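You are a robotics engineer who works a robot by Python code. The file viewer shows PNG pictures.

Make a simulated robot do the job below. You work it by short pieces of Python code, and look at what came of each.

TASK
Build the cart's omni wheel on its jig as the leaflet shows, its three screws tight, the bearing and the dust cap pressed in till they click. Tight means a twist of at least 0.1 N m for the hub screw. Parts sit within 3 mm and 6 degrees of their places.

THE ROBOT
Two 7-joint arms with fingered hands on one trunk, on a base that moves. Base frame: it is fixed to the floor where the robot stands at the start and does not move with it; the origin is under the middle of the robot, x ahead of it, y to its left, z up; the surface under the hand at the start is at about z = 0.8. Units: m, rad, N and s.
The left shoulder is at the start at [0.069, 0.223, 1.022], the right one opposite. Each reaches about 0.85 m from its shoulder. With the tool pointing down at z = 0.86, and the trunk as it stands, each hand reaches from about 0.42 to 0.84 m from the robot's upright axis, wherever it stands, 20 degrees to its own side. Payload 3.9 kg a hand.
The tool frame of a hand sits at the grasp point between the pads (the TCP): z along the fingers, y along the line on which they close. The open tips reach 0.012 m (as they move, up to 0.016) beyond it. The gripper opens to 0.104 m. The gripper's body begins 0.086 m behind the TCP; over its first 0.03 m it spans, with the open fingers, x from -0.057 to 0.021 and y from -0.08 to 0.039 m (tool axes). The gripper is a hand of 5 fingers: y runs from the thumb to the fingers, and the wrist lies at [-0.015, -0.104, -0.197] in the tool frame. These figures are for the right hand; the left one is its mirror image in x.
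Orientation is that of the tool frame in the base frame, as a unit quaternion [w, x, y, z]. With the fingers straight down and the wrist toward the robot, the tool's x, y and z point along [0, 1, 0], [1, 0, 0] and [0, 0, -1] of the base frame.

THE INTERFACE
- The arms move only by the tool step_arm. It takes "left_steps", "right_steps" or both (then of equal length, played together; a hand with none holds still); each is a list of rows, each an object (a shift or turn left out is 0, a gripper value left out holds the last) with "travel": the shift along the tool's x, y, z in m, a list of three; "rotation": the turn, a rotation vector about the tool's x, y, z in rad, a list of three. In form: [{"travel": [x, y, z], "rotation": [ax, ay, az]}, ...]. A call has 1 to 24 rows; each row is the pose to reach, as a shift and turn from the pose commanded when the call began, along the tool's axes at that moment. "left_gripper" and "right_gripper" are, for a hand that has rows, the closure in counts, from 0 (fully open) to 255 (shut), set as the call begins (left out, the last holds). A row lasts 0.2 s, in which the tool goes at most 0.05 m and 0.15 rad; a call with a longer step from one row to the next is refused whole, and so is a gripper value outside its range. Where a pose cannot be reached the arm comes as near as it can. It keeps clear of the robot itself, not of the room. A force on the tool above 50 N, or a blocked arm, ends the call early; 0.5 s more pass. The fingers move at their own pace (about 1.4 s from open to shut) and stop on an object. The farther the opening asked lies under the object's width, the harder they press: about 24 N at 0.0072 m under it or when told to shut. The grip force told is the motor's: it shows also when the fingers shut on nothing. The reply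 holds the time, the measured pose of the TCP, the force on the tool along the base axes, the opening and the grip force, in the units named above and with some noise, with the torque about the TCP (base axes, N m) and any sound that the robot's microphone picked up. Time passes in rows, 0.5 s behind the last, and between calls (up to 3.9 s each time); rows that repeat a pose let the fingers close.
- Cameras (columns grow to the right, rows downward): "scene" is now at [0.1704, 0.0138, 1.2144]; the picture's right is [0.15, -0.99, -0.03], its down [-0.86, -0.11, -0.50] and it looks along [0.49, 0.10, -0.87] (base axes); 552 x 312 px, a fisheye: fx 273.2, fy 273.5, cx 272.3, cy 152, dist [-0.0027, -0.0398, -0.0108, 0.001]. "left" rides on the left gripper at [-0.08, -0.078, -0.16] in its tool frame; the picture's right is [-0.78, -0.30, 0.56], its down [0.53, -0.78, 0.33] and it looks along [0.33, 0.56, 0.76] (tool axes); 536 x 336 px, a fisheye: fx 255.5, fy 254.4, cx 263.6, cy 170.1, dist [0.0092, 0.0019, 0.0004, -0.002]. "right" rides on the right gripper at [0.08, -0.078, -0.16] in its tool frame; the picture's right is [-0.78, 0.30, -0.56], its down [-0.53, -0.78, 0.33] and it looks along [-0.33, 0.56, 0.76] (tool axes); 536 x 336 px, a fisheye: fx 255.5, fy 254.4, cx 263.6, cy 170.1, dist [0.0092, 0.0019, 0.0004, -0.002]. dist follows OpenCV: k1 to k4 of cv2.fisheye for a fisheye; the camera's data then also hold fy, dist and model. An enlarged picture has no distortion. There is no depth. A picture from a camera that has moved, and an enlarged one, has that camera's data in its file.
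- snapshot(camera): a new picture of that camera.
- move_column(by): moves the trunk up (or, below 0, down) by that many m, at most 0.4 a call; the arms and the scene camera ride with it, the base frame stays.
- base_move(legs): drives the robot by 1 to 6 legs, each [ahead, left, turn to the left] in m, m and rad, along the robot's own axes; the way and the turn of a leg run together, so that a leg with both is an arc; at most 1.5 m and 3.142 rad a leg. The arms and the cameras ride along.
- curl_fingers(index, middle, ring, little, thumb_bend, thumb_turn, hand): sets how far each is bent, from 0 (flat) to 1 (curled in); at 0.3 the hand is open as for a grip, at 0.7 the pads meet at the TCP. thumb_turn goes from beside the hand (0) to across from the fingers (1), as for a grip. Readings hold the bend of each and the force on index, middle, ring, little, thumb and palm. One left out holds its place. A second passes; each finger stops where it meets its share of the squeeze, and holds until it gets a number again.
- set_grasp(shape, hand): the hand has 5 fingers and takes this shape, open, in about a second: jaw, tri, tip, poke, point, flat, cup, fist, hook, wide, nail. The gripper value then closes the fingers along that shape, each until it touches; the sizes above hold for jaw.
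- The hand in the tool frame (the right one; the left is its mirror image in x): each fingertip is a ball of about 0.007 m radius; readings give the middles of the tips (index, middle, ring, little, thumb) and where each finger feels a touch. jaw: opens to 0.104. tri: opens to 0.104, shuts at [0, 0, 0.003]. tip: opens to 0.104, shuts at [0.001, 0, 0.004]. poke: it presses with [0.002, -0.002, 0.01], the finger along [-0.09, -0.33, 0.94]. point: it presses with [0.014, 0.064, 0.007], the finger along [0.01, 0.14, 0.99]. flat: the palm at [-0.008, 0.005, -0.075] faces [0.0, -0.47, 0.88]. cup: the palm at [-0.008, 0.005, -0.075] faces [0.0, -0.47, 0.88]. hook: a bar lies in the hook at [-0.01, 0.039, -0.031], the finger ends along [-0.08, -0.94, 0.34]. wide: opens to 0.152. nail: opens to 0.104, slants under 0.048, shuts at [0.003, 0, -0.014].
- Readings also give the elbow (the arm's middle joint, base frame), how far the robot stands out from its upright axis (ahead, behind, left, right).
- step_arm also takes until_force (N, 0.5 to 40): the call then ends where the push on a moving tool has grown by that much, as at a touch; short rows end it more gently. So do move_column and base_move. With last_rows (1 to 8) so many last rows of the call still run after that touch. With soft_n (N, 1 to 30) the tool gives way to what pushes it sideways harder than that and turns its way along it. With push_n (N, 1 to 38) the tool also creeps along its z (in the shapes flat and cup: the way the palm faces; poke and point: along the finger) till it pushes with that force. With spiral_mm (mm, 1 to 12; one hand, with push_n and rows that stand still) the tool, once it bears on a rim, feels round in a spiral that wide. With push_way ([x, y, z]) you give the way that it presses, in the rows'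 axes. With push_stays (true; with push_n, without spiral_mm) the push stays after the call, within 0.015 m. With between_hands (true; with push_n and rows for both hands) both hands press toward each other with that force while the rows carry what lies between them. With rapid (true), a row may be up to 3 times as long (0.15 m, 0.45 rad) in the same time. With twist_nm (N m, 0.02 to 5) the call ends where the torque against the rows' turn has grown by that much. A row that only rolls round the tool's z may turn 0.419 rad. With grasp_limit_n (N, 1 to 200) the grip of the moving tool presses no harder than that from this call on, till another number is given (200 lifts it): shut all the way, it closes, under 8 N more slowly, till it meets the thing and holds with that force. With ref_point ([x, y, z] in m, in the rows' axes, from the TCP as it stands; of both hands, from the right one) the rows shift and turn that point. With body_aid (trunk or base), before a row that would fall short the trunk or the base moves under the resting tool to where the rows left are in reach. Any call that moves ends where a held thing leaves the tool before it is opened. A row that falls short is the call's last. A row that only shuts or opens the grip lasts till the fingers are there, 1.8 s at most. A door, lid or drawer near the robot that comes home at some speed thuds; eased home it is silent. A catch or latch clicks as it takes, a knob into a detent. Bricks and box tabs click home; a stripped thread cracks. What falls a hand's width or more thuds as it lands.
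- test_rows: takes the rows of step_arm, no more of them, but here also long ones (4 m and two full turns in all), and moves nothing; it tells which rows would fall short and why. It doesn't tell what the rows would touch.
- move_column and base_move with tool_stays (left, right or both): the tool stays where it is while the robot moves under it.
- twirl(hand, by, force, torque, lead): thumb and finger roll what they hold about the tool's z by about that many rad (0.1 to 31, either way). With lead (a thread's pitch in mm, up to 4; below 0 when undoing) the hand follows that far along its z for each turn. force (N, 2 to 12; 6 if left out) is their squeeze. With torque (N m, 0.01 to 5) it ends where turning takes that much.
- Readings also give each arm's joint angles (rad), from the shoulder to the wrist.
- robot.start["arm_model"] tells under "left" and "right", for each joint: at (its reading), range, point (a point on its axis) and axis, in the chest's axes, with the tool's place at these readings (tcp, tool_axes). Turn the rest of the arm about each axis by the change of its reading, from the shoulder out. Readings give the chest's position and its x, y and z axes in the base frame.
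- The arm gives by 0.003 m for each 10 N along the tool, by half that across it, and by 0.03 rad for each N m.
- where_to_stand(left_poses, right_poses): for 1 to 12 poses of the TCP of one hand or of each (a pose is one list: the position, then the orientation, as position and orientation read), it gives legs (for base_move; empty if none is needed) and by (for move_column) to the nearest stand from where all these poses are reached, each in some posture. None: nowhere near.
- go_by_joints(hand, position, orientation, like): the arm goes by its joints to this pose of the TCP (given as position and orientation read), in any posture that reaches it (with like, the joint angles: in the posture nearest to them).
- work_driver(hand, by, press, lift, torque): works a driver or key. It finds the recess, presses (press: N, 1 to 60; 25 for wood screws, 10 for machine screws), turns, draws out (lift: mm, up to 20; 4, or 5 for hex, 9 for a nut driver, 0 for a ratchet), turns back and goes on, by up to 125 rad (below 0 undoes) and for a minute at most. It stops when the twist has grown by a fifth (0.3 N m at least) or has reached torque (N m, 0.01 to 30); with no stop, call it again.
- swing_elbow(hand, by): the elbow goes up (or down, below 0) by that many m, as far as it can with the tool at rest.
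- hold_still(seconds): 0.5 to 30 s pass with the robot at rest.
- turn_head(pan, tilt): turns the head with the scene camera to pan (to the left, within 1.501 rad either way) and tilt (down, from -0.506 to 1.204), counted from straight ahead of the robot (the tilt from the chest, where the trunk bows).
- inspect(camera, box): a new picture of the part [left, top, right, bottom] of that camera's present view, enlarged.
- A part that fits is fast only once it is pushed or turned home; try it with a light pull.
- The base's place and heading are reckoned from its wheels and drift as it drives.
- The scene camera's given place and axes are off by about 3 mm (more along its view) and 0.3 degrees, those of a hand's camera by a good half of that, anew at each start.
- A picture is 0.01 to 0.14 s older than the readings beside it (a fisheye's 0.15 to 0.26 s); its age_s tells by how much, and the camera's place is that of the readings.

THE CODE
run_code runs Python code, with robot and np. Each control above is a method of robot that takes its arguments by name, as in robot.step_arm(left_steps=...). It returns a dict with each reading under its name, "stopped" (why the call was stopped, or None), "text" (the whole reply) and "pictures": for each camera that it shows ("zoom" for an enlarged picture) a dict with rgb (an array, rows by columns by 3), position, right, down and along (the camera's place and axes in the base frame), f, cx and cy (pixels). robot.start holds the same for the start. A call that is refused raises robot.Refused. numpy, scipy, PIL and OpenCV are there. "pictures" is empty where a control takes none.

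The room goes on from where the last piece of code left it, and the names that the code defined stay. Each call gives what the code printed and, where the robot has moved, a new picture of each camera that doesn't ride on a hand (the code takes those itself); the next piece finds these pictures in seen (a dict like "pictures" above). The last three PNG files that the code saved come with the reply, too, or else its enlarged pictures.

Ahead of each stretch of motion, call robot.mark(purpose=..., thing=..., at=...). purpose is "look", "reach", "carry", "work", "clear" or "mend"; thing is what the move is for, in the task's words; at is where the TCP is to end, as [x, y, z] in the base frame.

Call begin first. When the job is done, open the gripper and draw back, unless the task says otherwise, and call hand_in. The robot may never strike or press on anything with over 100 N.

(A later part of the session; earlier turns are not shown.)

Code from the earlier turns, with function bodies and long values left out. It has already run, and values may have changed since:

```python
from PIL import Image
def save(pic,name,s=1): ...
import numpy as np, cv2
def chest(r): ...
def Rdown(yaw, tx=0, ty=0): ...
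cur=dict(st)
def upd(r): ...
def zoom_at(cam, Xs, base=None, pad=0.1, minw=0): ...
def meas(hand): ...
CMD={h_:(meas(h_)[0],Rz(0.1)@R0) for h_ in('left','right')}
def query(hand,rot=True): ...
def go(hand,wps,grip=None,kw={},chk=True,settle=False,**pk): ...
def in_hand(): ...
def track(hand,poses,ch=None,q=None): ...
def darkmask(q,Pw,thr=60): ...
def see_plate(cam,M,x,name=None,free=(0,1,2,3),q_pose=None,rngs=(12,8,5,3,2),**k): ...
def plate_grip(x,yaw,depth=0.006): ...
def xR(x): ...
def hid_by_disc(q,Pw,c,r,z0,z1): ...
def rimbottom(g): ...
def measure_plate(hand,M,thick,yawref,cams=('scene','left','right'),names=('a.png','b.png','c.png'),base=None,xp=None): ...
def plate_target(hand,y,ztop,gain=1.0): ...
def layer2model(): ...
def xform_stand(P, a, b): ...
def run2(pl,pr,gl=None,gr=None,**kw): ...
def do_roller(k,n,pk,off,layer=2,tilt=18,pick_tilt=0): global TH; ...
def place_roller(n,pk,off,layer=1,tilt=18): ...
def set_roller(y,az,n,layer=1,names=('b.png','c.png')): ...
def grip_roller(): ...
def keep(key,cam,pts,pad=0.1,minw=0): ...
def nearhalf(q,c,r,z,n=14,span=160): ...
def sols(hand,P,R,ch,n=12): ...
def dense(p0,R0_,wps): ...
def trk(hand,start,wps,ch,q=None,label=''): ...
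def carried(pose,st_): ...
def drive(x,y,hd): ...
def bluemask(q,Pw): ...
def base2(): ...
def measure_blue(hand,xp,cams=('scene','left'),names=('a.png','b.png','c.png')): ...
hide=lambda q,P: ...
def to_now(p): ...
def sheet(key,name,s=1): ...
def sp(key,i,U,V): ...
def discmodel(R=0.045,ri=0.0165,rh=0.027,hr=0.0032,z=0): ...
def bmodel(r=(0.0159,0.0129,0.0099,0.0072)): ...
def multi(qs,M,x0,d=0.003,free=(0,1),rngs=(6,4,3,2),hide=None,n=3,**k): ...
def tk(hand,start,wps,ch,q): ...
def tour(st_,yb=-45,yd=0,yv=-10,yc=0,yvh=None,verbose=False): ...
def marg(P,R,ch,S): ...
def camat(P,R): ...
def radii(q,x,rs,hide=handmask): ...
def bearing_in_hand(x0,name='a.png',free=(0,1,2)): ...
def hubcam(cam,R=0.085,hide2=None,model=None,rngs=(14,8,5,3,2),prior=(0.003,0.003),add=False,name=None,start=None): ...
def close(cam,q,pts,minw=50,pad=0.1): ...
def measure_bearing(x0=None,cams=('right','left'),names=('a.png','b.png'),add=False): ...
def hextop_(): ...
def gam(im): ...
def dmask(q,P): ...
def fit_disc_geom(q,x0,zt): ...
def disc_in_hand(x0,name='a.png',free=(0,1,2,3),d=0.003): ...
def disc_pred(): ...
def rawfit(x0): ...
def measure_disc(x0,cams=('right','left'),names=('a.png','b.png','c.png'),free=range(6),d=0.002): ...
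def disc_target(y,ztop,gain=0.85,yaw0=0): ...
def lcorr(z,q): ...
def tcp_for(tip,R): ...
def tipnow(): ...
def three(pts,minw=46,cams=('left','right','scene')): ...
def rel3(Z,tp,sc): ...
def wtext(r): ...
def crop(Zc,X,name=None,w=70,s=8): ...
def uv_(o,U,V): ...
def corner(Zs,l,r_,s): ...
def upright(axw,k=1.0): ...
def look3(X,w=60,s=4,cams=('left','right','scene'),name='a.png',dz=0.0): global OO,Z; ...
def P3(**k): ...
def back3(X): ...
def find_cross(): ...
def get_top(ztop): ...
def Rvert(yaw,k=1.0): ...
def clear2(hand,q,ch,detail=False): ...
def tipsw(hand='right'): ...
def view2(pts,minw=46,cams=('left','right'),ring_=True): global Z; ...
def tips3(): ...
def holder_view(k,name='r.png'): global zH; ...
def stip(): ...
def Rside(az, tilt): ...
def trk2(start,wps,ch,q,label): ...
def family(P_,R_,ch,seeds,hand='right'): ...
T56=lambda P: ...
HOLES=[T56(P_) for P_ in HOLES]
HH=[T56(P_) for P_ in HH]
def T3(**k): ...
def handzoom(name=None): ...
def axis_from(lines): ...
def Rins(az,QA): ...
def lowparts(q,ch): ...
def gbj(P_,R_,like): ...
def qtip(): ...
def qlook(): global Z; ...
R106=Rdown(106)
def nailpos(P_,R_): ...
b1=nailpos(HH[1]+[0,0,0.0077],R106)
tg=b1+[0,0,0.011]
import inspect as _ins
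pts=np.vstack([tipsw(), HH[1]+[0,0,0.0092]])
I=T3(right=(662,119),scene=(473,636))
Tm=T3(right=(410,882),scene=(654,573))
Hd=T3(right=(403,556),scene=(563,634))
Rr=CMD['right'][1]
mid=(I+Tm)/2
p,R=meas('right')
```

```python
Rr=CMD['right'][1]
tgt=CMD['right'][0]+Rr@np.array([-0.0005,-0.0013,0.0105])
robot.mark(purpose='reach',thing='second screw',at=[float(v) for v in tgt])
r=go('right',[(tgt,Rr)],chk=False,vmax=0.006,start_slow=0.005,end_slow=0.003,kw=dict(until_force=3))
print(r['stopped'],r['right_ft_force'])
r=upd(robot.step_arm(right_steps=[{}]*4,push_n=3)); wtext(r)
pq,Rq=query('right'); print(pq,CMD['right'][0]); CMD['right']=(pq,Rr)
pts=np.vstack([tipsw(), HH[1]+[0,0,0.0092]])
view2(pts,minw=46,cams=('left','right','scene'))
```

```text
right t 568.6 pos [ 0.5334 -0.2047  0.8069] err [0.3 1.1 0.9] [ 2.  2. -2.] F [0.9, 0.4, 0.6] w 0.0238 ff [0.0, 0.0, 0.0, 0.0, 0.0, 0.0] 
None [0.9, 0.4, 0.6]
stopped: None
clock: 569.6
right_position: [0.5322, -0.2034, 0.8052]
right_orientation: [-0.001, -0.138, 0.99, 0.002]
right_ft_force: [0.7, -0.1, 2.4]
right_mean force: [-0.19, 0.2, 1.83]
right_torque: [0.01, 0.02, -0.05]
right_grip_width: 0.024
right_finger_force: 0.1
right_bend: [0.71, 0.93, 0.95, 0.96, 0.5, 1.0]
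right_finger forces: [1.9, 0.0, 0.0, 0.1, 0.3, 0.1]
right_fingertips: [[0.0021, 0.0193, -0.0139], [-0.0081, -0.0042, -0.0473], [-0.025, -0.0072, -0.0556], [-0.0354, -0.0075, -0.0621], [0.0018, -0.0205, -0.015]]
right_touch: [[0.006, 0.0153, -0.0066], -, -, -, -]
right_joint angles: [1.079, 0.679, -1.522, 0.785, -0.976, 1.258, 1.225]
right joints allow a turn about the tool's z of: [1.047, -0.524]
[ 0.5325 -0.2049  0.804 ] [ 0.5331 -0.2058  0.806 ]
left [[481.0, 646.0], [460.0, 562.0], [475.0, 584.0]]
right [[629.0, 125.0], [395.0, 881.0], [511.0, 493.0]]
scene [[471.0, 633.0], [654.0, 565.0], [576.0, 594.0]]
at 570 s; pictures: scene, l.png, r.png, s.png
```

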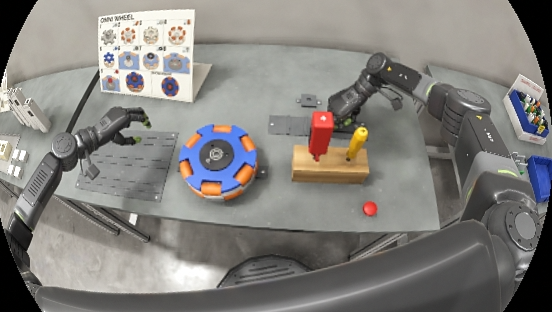

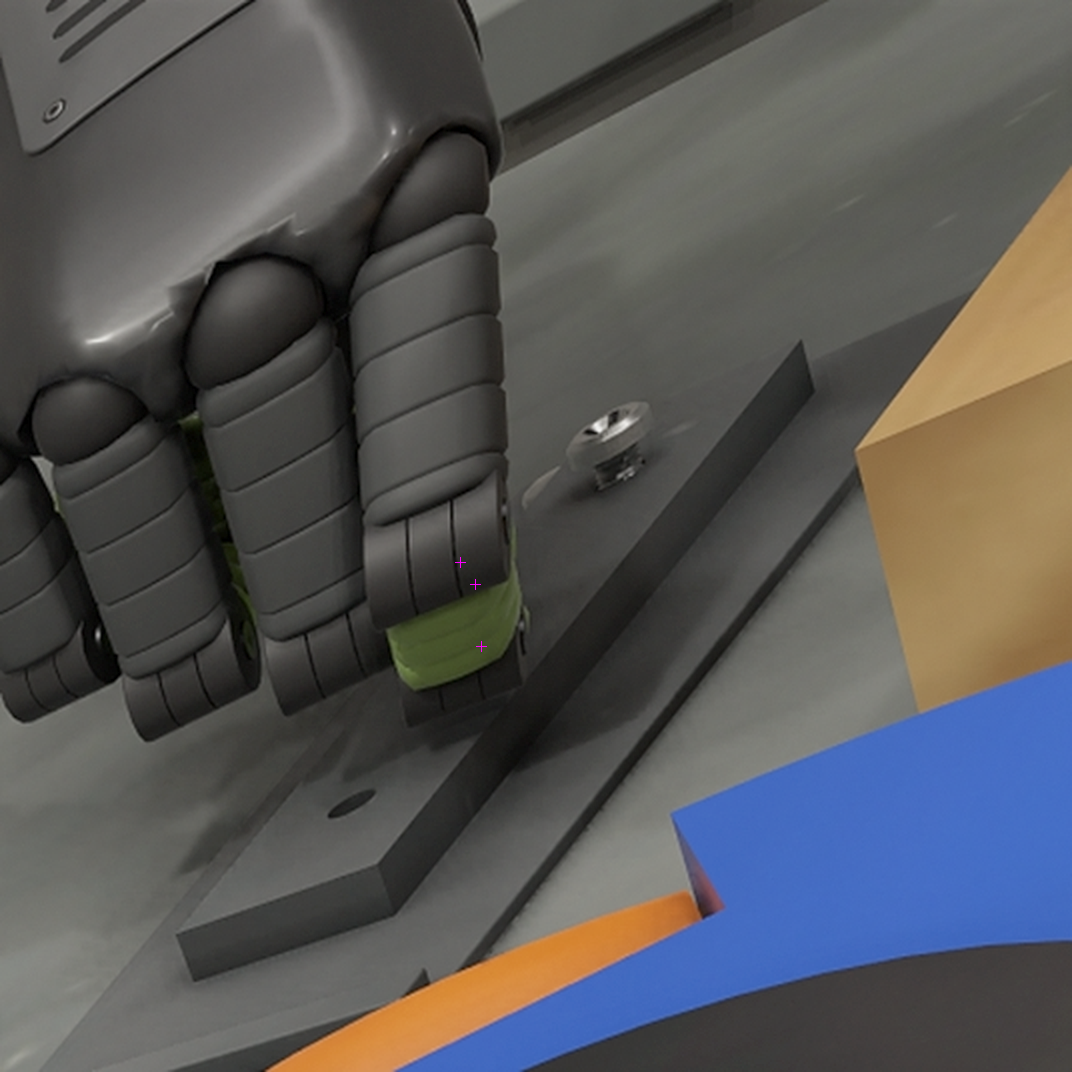

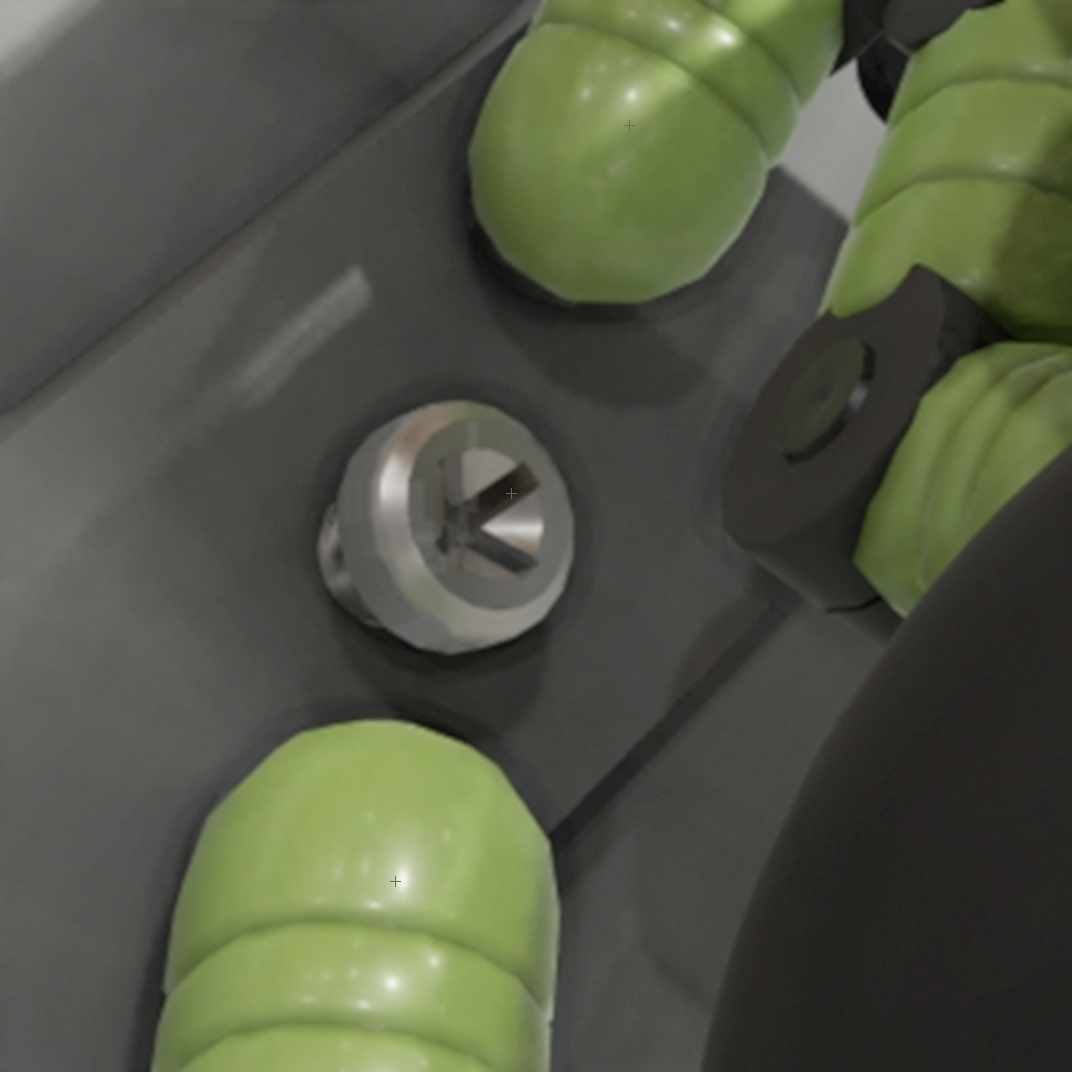

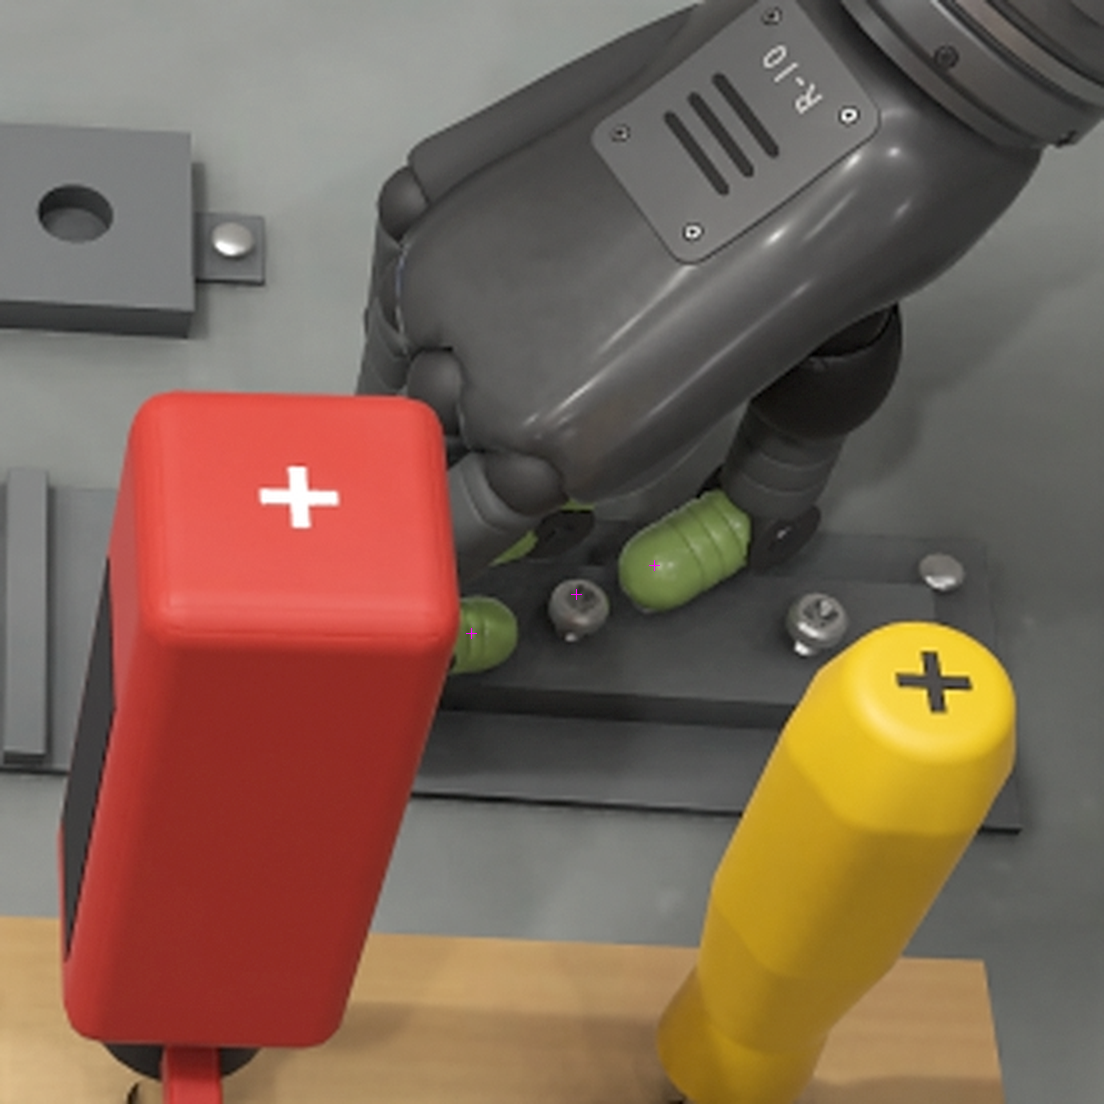

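```python
I=T3(right=(617,157),scene=(480,634)); Tm=T3(right=(368,908),scene=(656,571)); Hd=T3(right=(487,513),scene=(581,601))
mid=(I+Tm)/2
print('mid-head (tool axes mm)',np.round(Rr.T@(mid-Hd)*1000,1))
print('idx',np.round(Rr.T@(I-Hd)*1000,1),'thumb',np.round(Rr.T@(Tm-Hd)*1000,1))
```

```text
[ 0.5252 -0.1872  0.8188] [0.36 0.36]
[ 0.5363 -0.2246  0.8182] [0.28 0.28]
[ 0.5296 -0.2077  0.8202] [0.37 0.37]
mid-head (tool axes mm) [-1.5  1.4  1.7]
idx [-1.4 20.8  1.4] thumb [ -1.7 -18.1   2. ]
at 570 s; pictures: none, as the robot has not moved
```

```python
r=upd(robot.step_arm(right_steps=[{}]*6,right_gripper=255,grasp_limit_n=5,push_n=3)); wtext(r)
pq,Rq=query('right'); print(pq); CMD['right']=(pq,Rr)
hz0=handzoom('a.png')
robot.mark(purpose='carry',thing='second screw',at=[float(v) for v in pq+[0,0,0.006]])
r=go('right',[(pq+[0,0,0.006],Rr)],chk=False,vmax=0.004,start_slow=0.002,end_slow=0.002)
print(r['right_finger forces'],r['right_touch'],r['right_fingertips'])
hz1=handzoom('b.png')
z=zoom_at('scene',pts,minw=46); save(z,'c.png',2)
```

```text
stopped: None
clock: 571.3
right_position: [0.5326, -0.2046, 0.8052]
right_orientation: [-0.001, -0.138, 0.99, 0.001]
right_ft_force: [-0.3, -0.8, 3.0]
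right_mean force: [0.24, 0.51, 2.52]
right_torque: [0.0, 0.04, 0.03]
right_grip_width: 0.0069
right_finger_force: 4.9
right_bend: [0.75, 0.97, 0.99, 0.99, 0.5, 1.0]
right_finger forces: [6.1, 0.0, 0.0, 0.0, 4.2, 0.1]
right_fingertips: [[0.005, 0.0076, -0.0155], [-0.0074, -0.0038, -0.0526], [-0.0242, -0.007, -0.0611], [-0.0362, -0.007, -0.0661], [0.0027, -0.013, -0.016]]
right_touch: [[0.0061, 0.0062, -0.012], -, -, -, [0.0035, -0.007, -0.0153]]
right_joint angles: [1.079, 0.679, -1.522, 0.784, -0.976, 1.257, 1.225]
right joints allow a turn about the tool's z of: [1.047, -0.524]
[ 0.5328 -0.2049  0.8029]
right t 572.3 pos [ 0.5336 -0.2055  0.8086] err [ 0.8 -0.6 -0.3] [ 2.  2. -2.] F [0.2, 0.0, -0.2] w 0.0062 ff [3.9, 0.0, 0.0, 0.0, 3.5, 0.1] 
[3.9, 0.0, 0.0, 0.0, 3.5, 0.1] [[0.0034, 0.0042, -0.0134], None, None, None, [0.0031, -0.0066, -0.0154]] [[0.0041, 0.0082, -0.0142], [-0.008, -0.003, -0.0564], [-0.0248, -0.0047, -0.0633], [-0.0368, -0.0056, -0.0684], [0.0034, -0.013, -0.0153]]
at 572 s; pictures: scene, a.png, b.png, c.png
```

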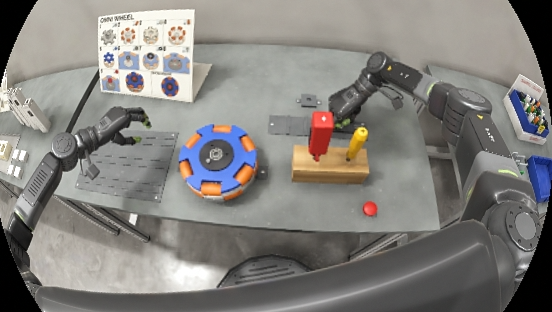

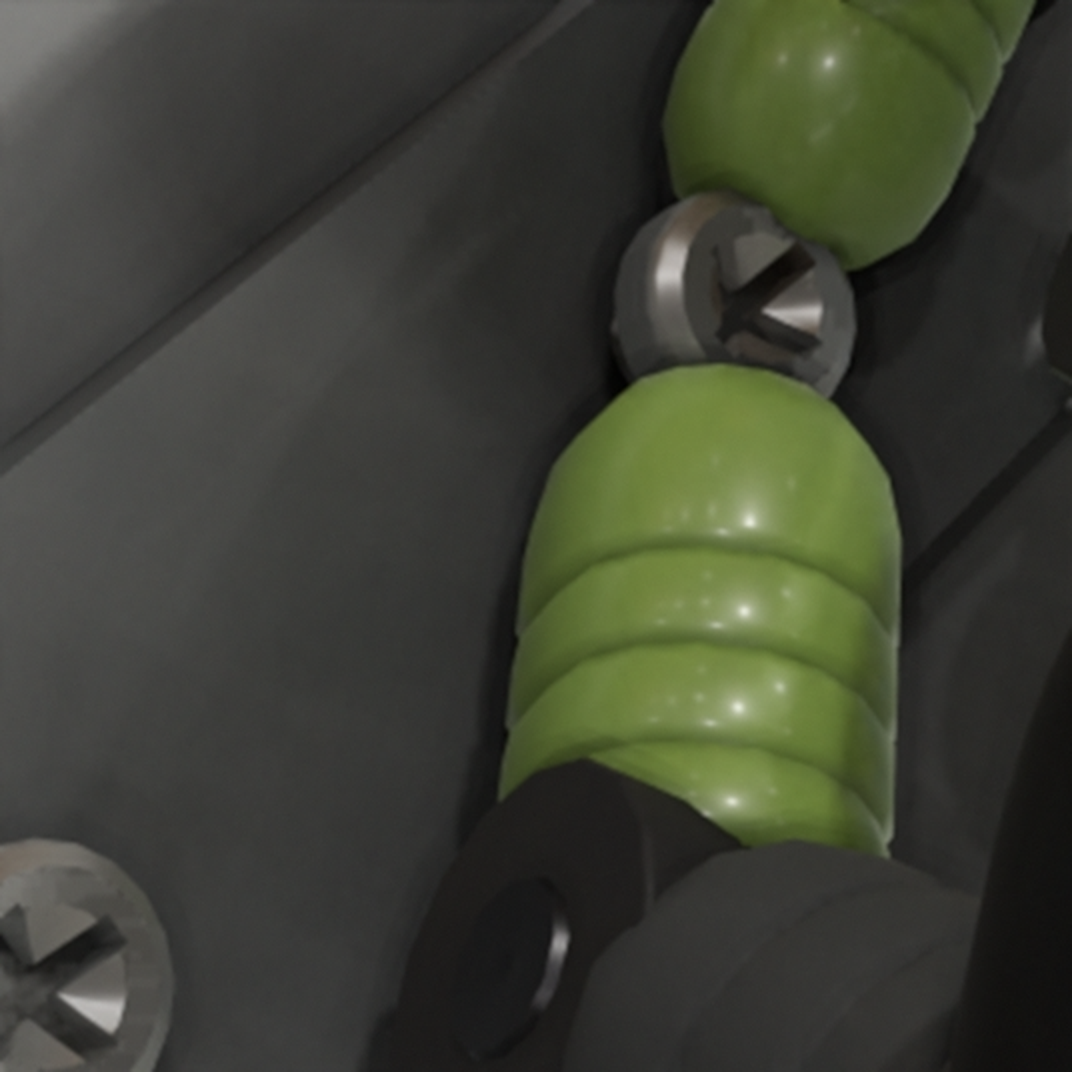

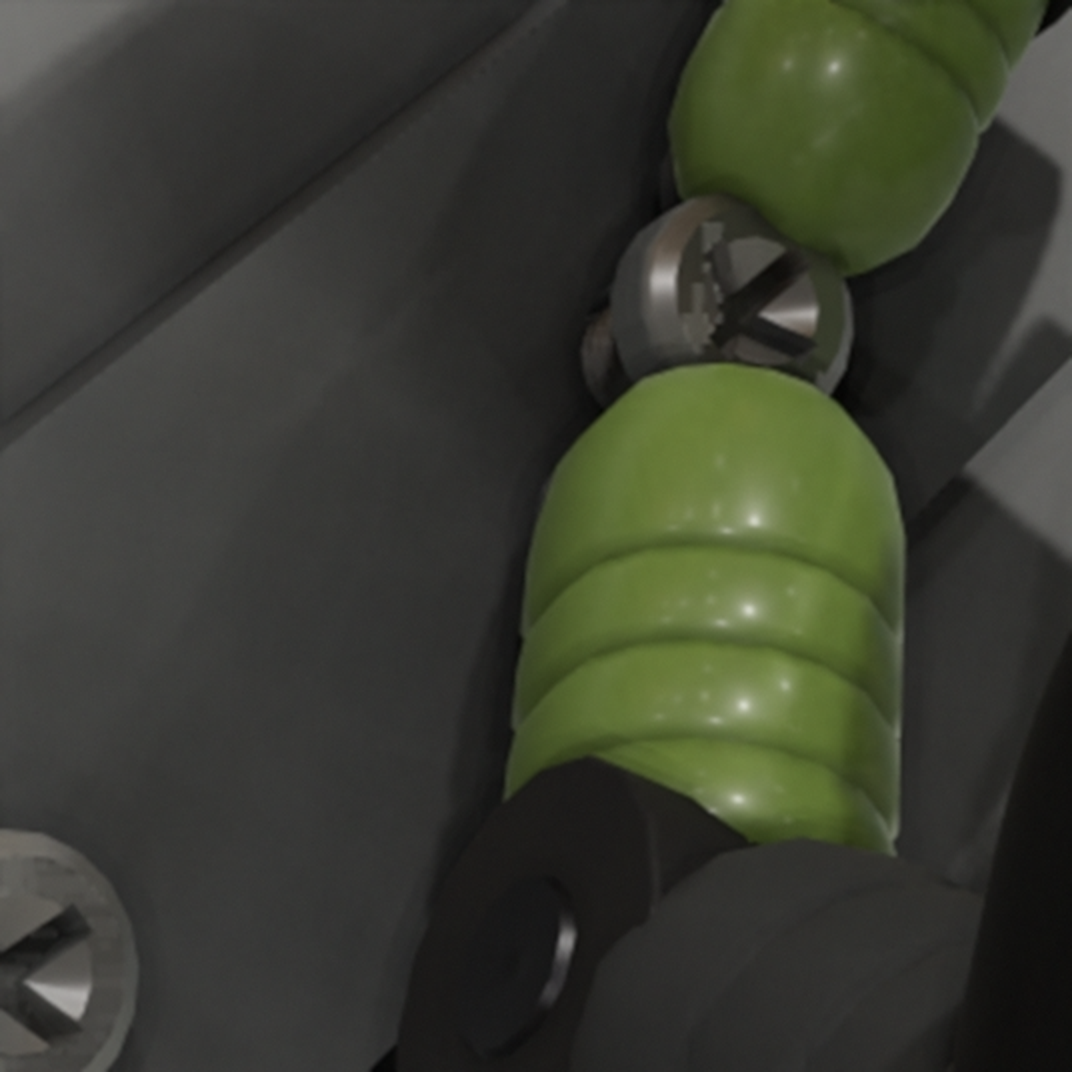

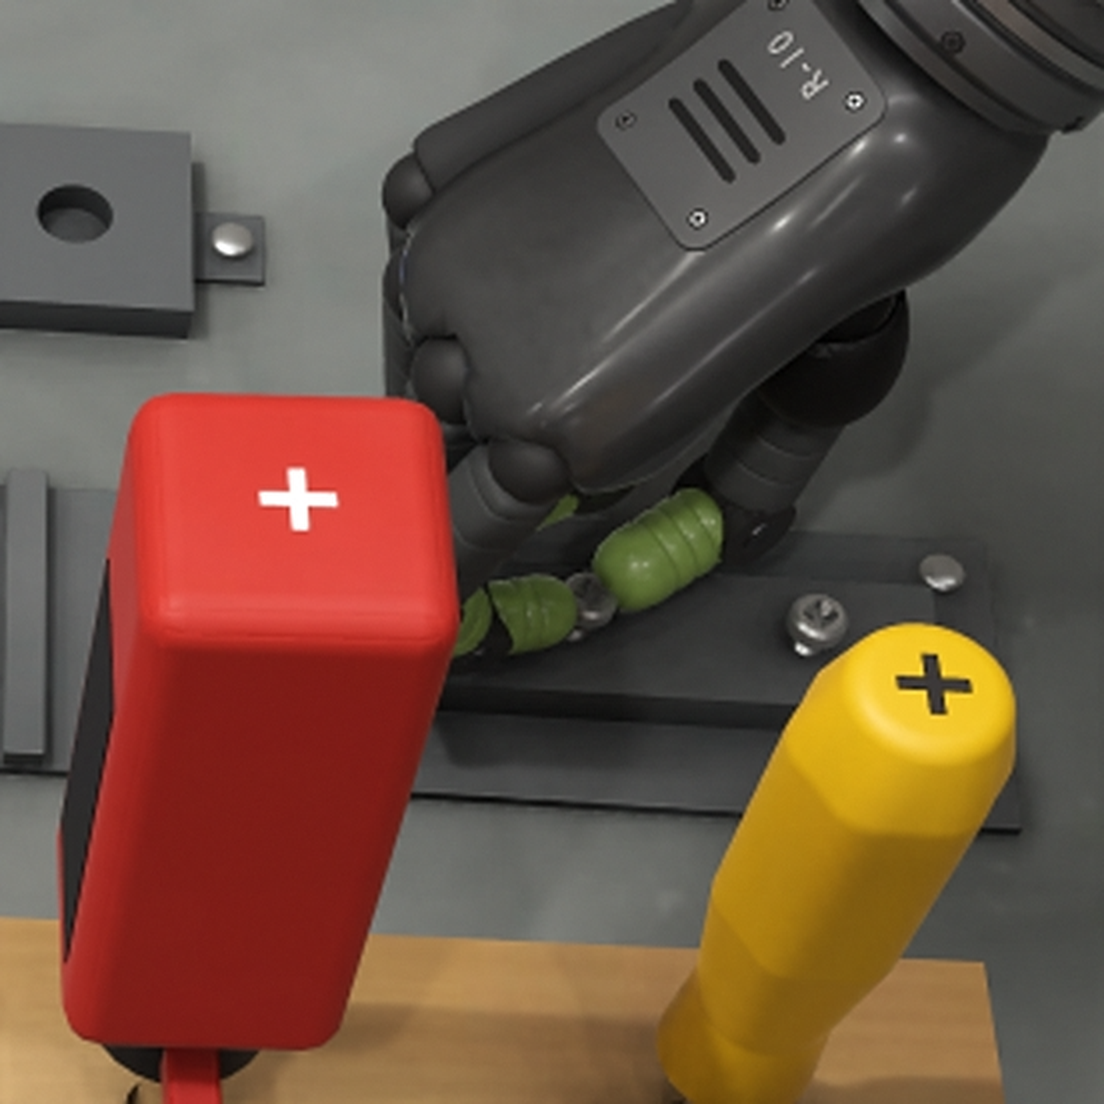

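```python
r=upd(robot.hold_still(seconds=2)); print(r['clock'],r['right_finger forces'],r['right_touch'],r['right_fingertips'],r['right_grip_width'])
hz2=handzoom('a.png')
a=np.hstack([hz0['rgb'][60:260,260:460],hz1['rgb'][60:260,260:460],hz2['rgb'][60:260,260:460]])
a=(255*(a/255.)**0.7).astype(np.uint8)
Image.fromarray(a).resize((1500,500),Image.LANCZOS).save('b.png')
z=zoom_at('scene',tipsw(),minw=20); save(z,'c.png',2)
```

```text
574.3 [3.8, 0.1, 0.0, 0.0, 3.5, 0.1] [[0.0042, 0.004, -0.0135], None, None, None, [0.0028, -0.0077, -0.0152]] [[0.0041, 0.0082, -0.0142], [-0.008, -0.003, -0.0564], [-0.0248, -0.0047, -0.0633], [-0.0368, -0.0056, -0.0684], [0.0034, -0.013, -0.0153]] 0.0064
at 574 s; pictures: scene, a.png, b.png, c.png
```

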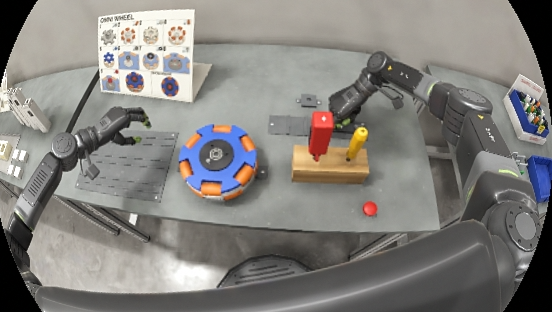

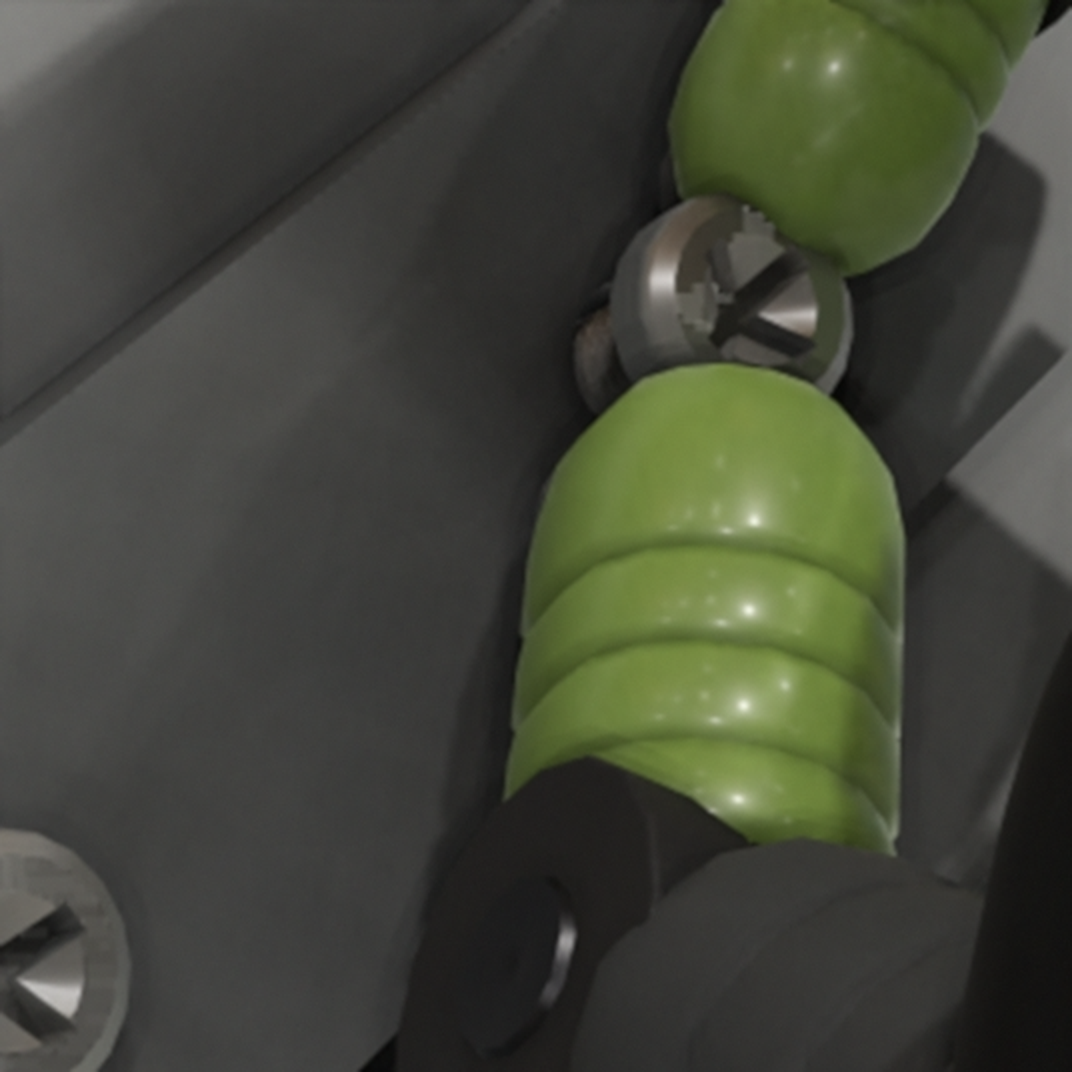

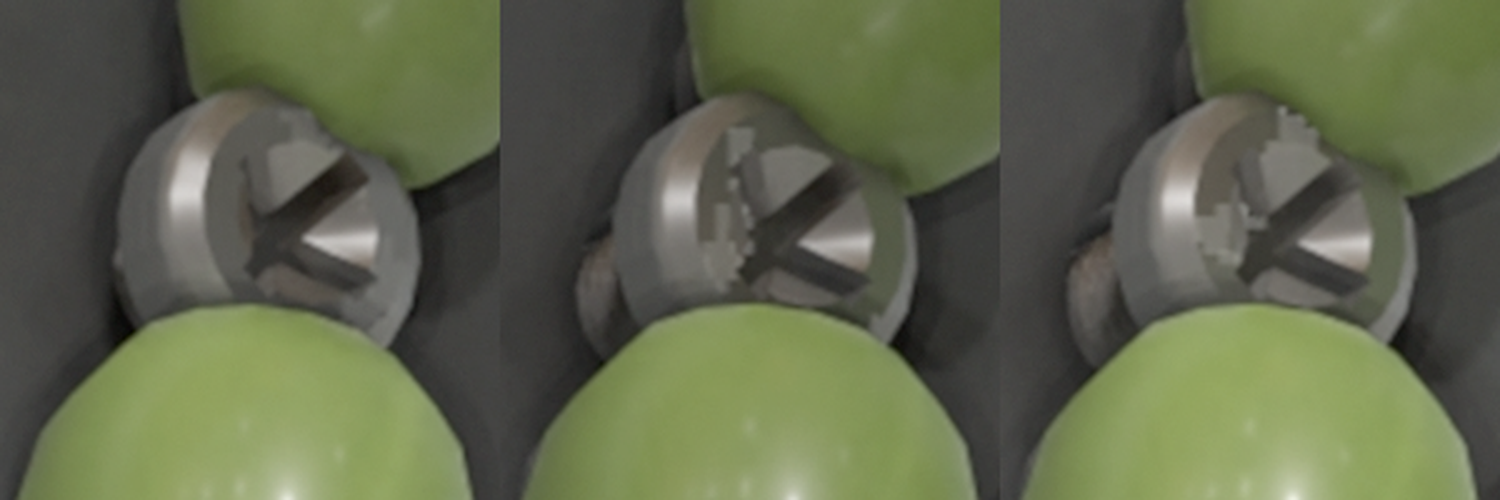

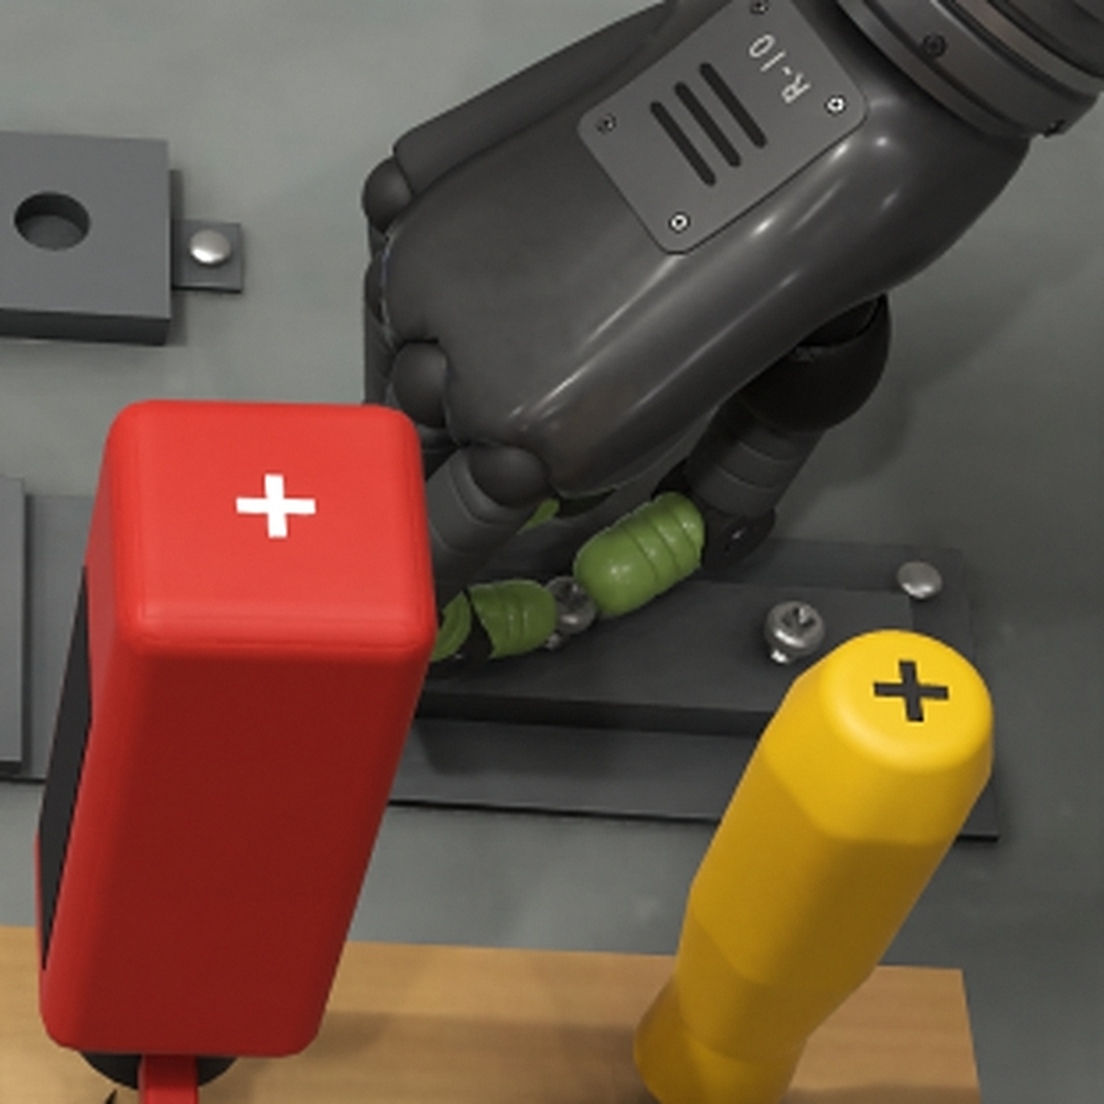

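```python
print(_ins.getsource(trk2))
b=CMD['right'][0].copy()
R135=Rdown(135)
STIP=np.array([0.0045,-0.0025,0.0025])
hov=HOLES[2]+[0,0,0.009]-R135@STIP
print(hov)
wps=[(b+[0,0,0.03],R106,0.012),(b+[0.02,0.04,0.125],Rdown(112)),(np.array([0.52,0.06,0.95]),Rdown(125)),(hov+[0,0,0.025],R135,0.02),(hov,R135)]
out=trk2(CMD['right'],wps,chest(),np.array(cur['right_joint angles']),'carry2')
```

```text
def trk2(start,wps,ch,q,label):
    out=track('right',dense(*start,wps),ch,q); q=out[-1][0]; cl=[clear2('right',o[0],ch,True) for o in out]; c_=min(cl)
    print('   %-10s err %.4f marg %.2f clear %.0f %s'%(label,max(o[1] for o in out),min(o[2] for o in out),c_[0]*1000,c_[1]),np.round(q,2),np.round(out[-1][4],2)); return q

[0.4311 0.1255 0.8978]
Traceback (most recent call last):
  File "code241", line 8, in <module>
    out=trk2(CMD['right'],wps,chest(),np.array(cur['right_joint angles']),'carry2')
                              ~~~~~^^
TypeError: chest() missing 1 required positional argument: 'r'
at 574 s; pictures: none, as the robot has not moved
```

```python
out=trk2(CMD['right'],wps,chest(cur),np.array(cur['right_joint angles']),'carry2')
```

```text
   carry2     err 0.0000 marg 0.61 clear 46 fore [ 1.28  0.22 -1.64  1.22 -1.14  1.2   1.7 ] [ 0.37 -0.19  1.17]
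at 574 s; pictures: none, as the robot has not moved
```

```python
robot.mark(purpose='carry',thing='second screw',at=[float(v) for v in hov])
r=go('right',wps,chk=False,settle=True,vmax=0.036,start_slow=0.005,end_slow=0.006,acc=0.009)
print(r['stopped'],r['right_touch'],r.get('heard'))
p,R=meas('right'); tipw=p+R@STIP
view2(np.array([tipw,HOLES[2],tipw+[0,0,0.016]]),minw=30,cams=('left','right','scene'))
```

```text
right t 578.6 pos [0.4312 0.1258 0.8988] err [0.1 0.3 1. ] [-2. -1. -6.] F [0.0, -0.4, 0.4] w 0.0064 ff [3.7, 0.0, 0.0, 0.0, 3.6, 0.1] 
None [[0.0043, 0.0041, -0.0144], None, None, None, [0.0026, -0.0071, -0.0141]] None
left [[548.0, 604.0], [601.0, 760.0], [465.0, 335.0]]
right [[477.0, 523.0], [368.0, 561.0], [661.0, 455.0]]
scene [[565.0, 600.0], [576.0, 632.0], [550.0, 547.0]]
at 579 s; pictures: scene, l.png, r.png, s.png
```

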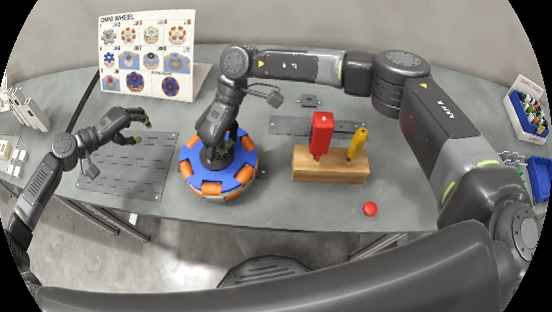

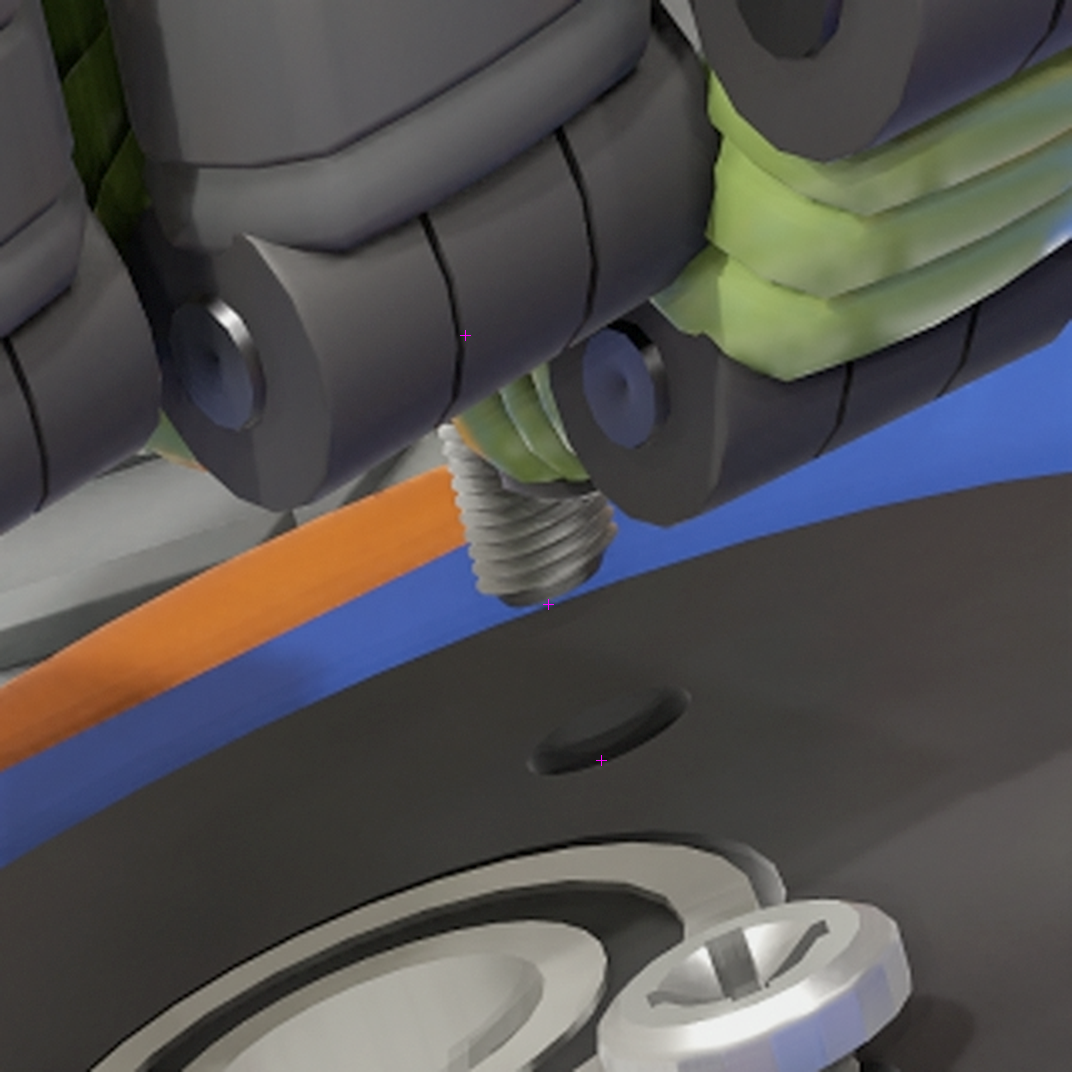

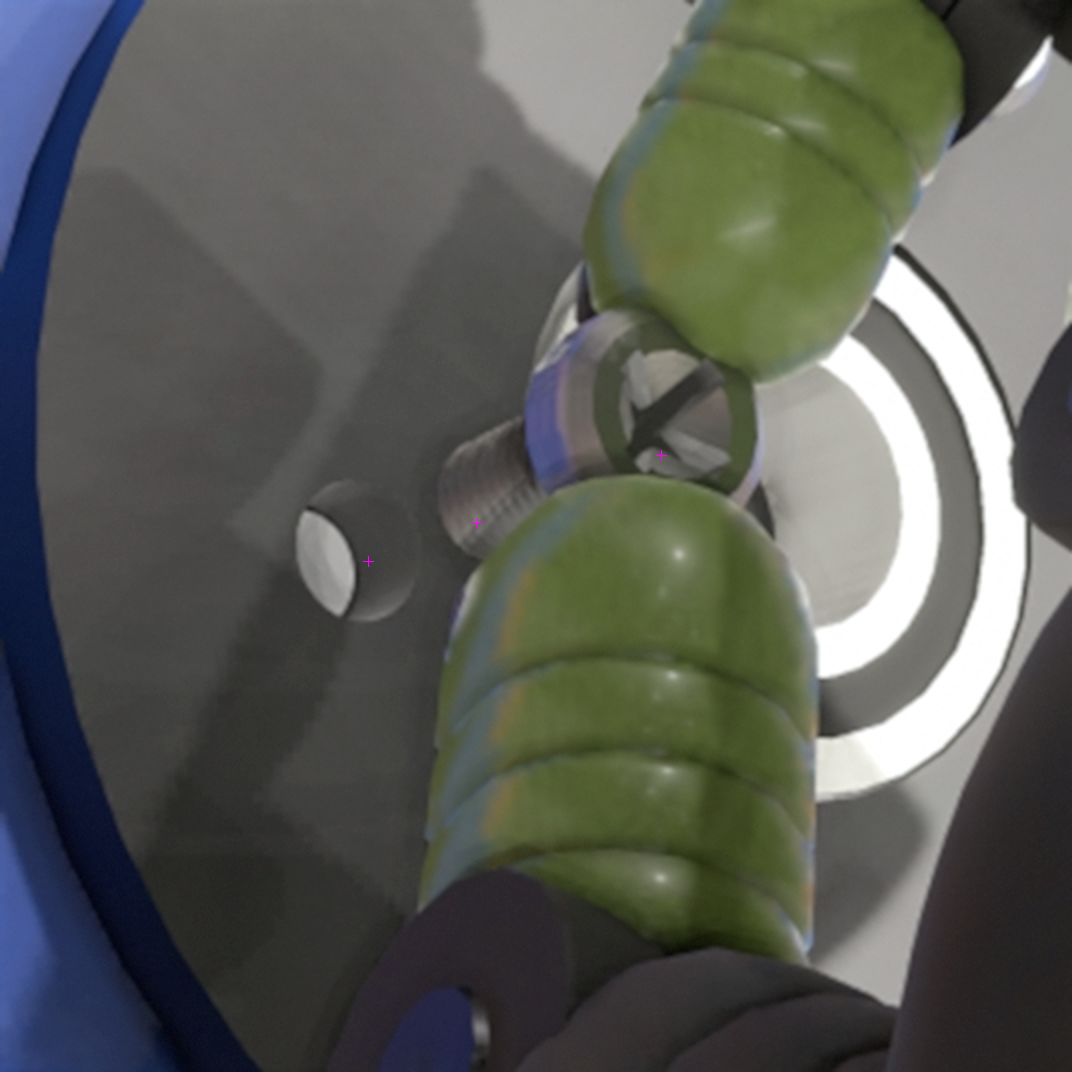

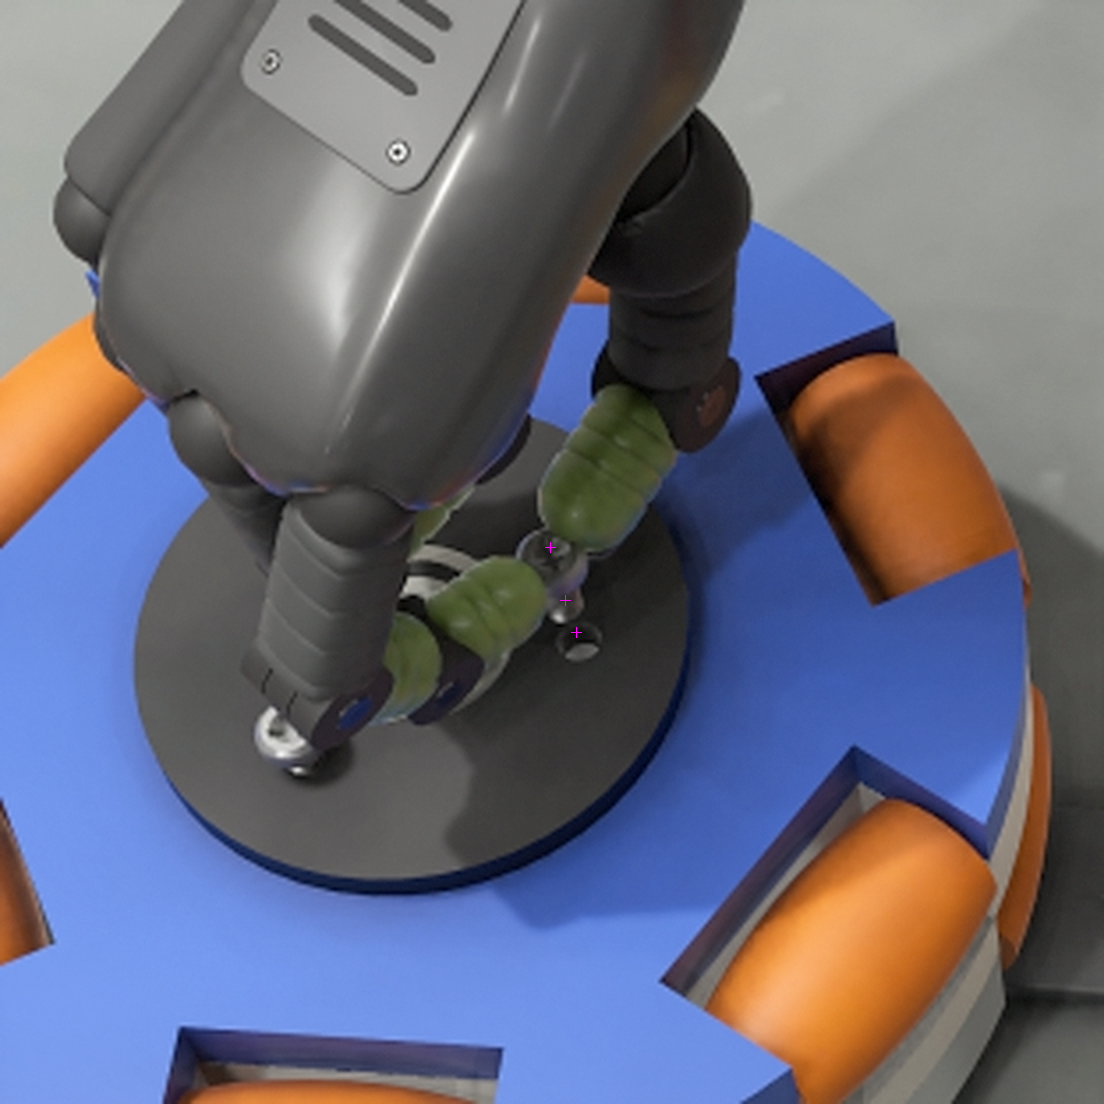

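```python
Tp=T3(left=(549,577),right=(487,500),scene=(567,608)); Ho=T3(left=(610,731),right=(358,551),scene=(579,640)); Hd=T3(right=(676,412),scene=(548,551))
Tp2=T3(right=(487,500),scene=(567,608))
print('hole-tip',np.round((Ho-Tp)*1000,1),'head-tip',np.round((Hd-Tp2)*1000,1))
print('LR',np.round((T3(left=(610,731),right=(358,551))-T3(left=(549,577),right=(487,500)))*1000,1))
print('LS',np.round((T3(left=(610,731),scene=(579,640))-T3(left=(549,577),scene=(567,608)))*1000,1))
```

```text
[0.4287 0.1208 0.8974] [0.76 0.33 1.02]
[0.4287 0.1199 0.887 ] [0.65 0.3  0.86]
[0.4281 0.1211 0.914 ] [0.11 0.11]
[0.4285 0.121  0.8967] [0.62 0.62]
hole-tip [ -0.   -0.9 -10.4] head-tip [-0.4  0.1 17.3]
[0.4291 0.1196 0.8873] [0.1 0.1]
[0.4291 0.1209 0.8978] [0.23 0.23]
LR [ -0.   -1.3 -10.5]
[0.4285 0.1201 0.8872] [0.73 0.73]
[0.4287 0.1206 0.8972] [0.87 0.87]
LS [ -0.3  -0.5 -10. ]
at 579 s; pictures: none, as the robot has not moved
```

```python
tgt=CMD['right'][0]+[0,-0.0009,-0.0085]
r=go('right',[(tgt,R135)],chk=False,settle=True,vmax=0.005,start_slow=0.004,end_slow=0.003)
view2(np.array([Ho+[0,0,0.002],Ho]),minw=30,cams=('left','right','scene'))
```

```text
right t 579.7 pos [0.4319 0.1257 0.8898] err [0.8 1.1 0.5] [-3.  1. -6.] F [0.3, -0.2, 0.4] w 0.0064 ff [3.6, 0.1, 0.1, 0.0, 3.6, 0.0] 
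left [[542.0, 540.0], [551.0, 571.0]]
right [[531.0, 503.0], [510.0, 511.0]]
scene [[562.0, 582.0], [564.0, 589.0]]
at 580 s; pictures: scene, l.png, r.png, s.png
```

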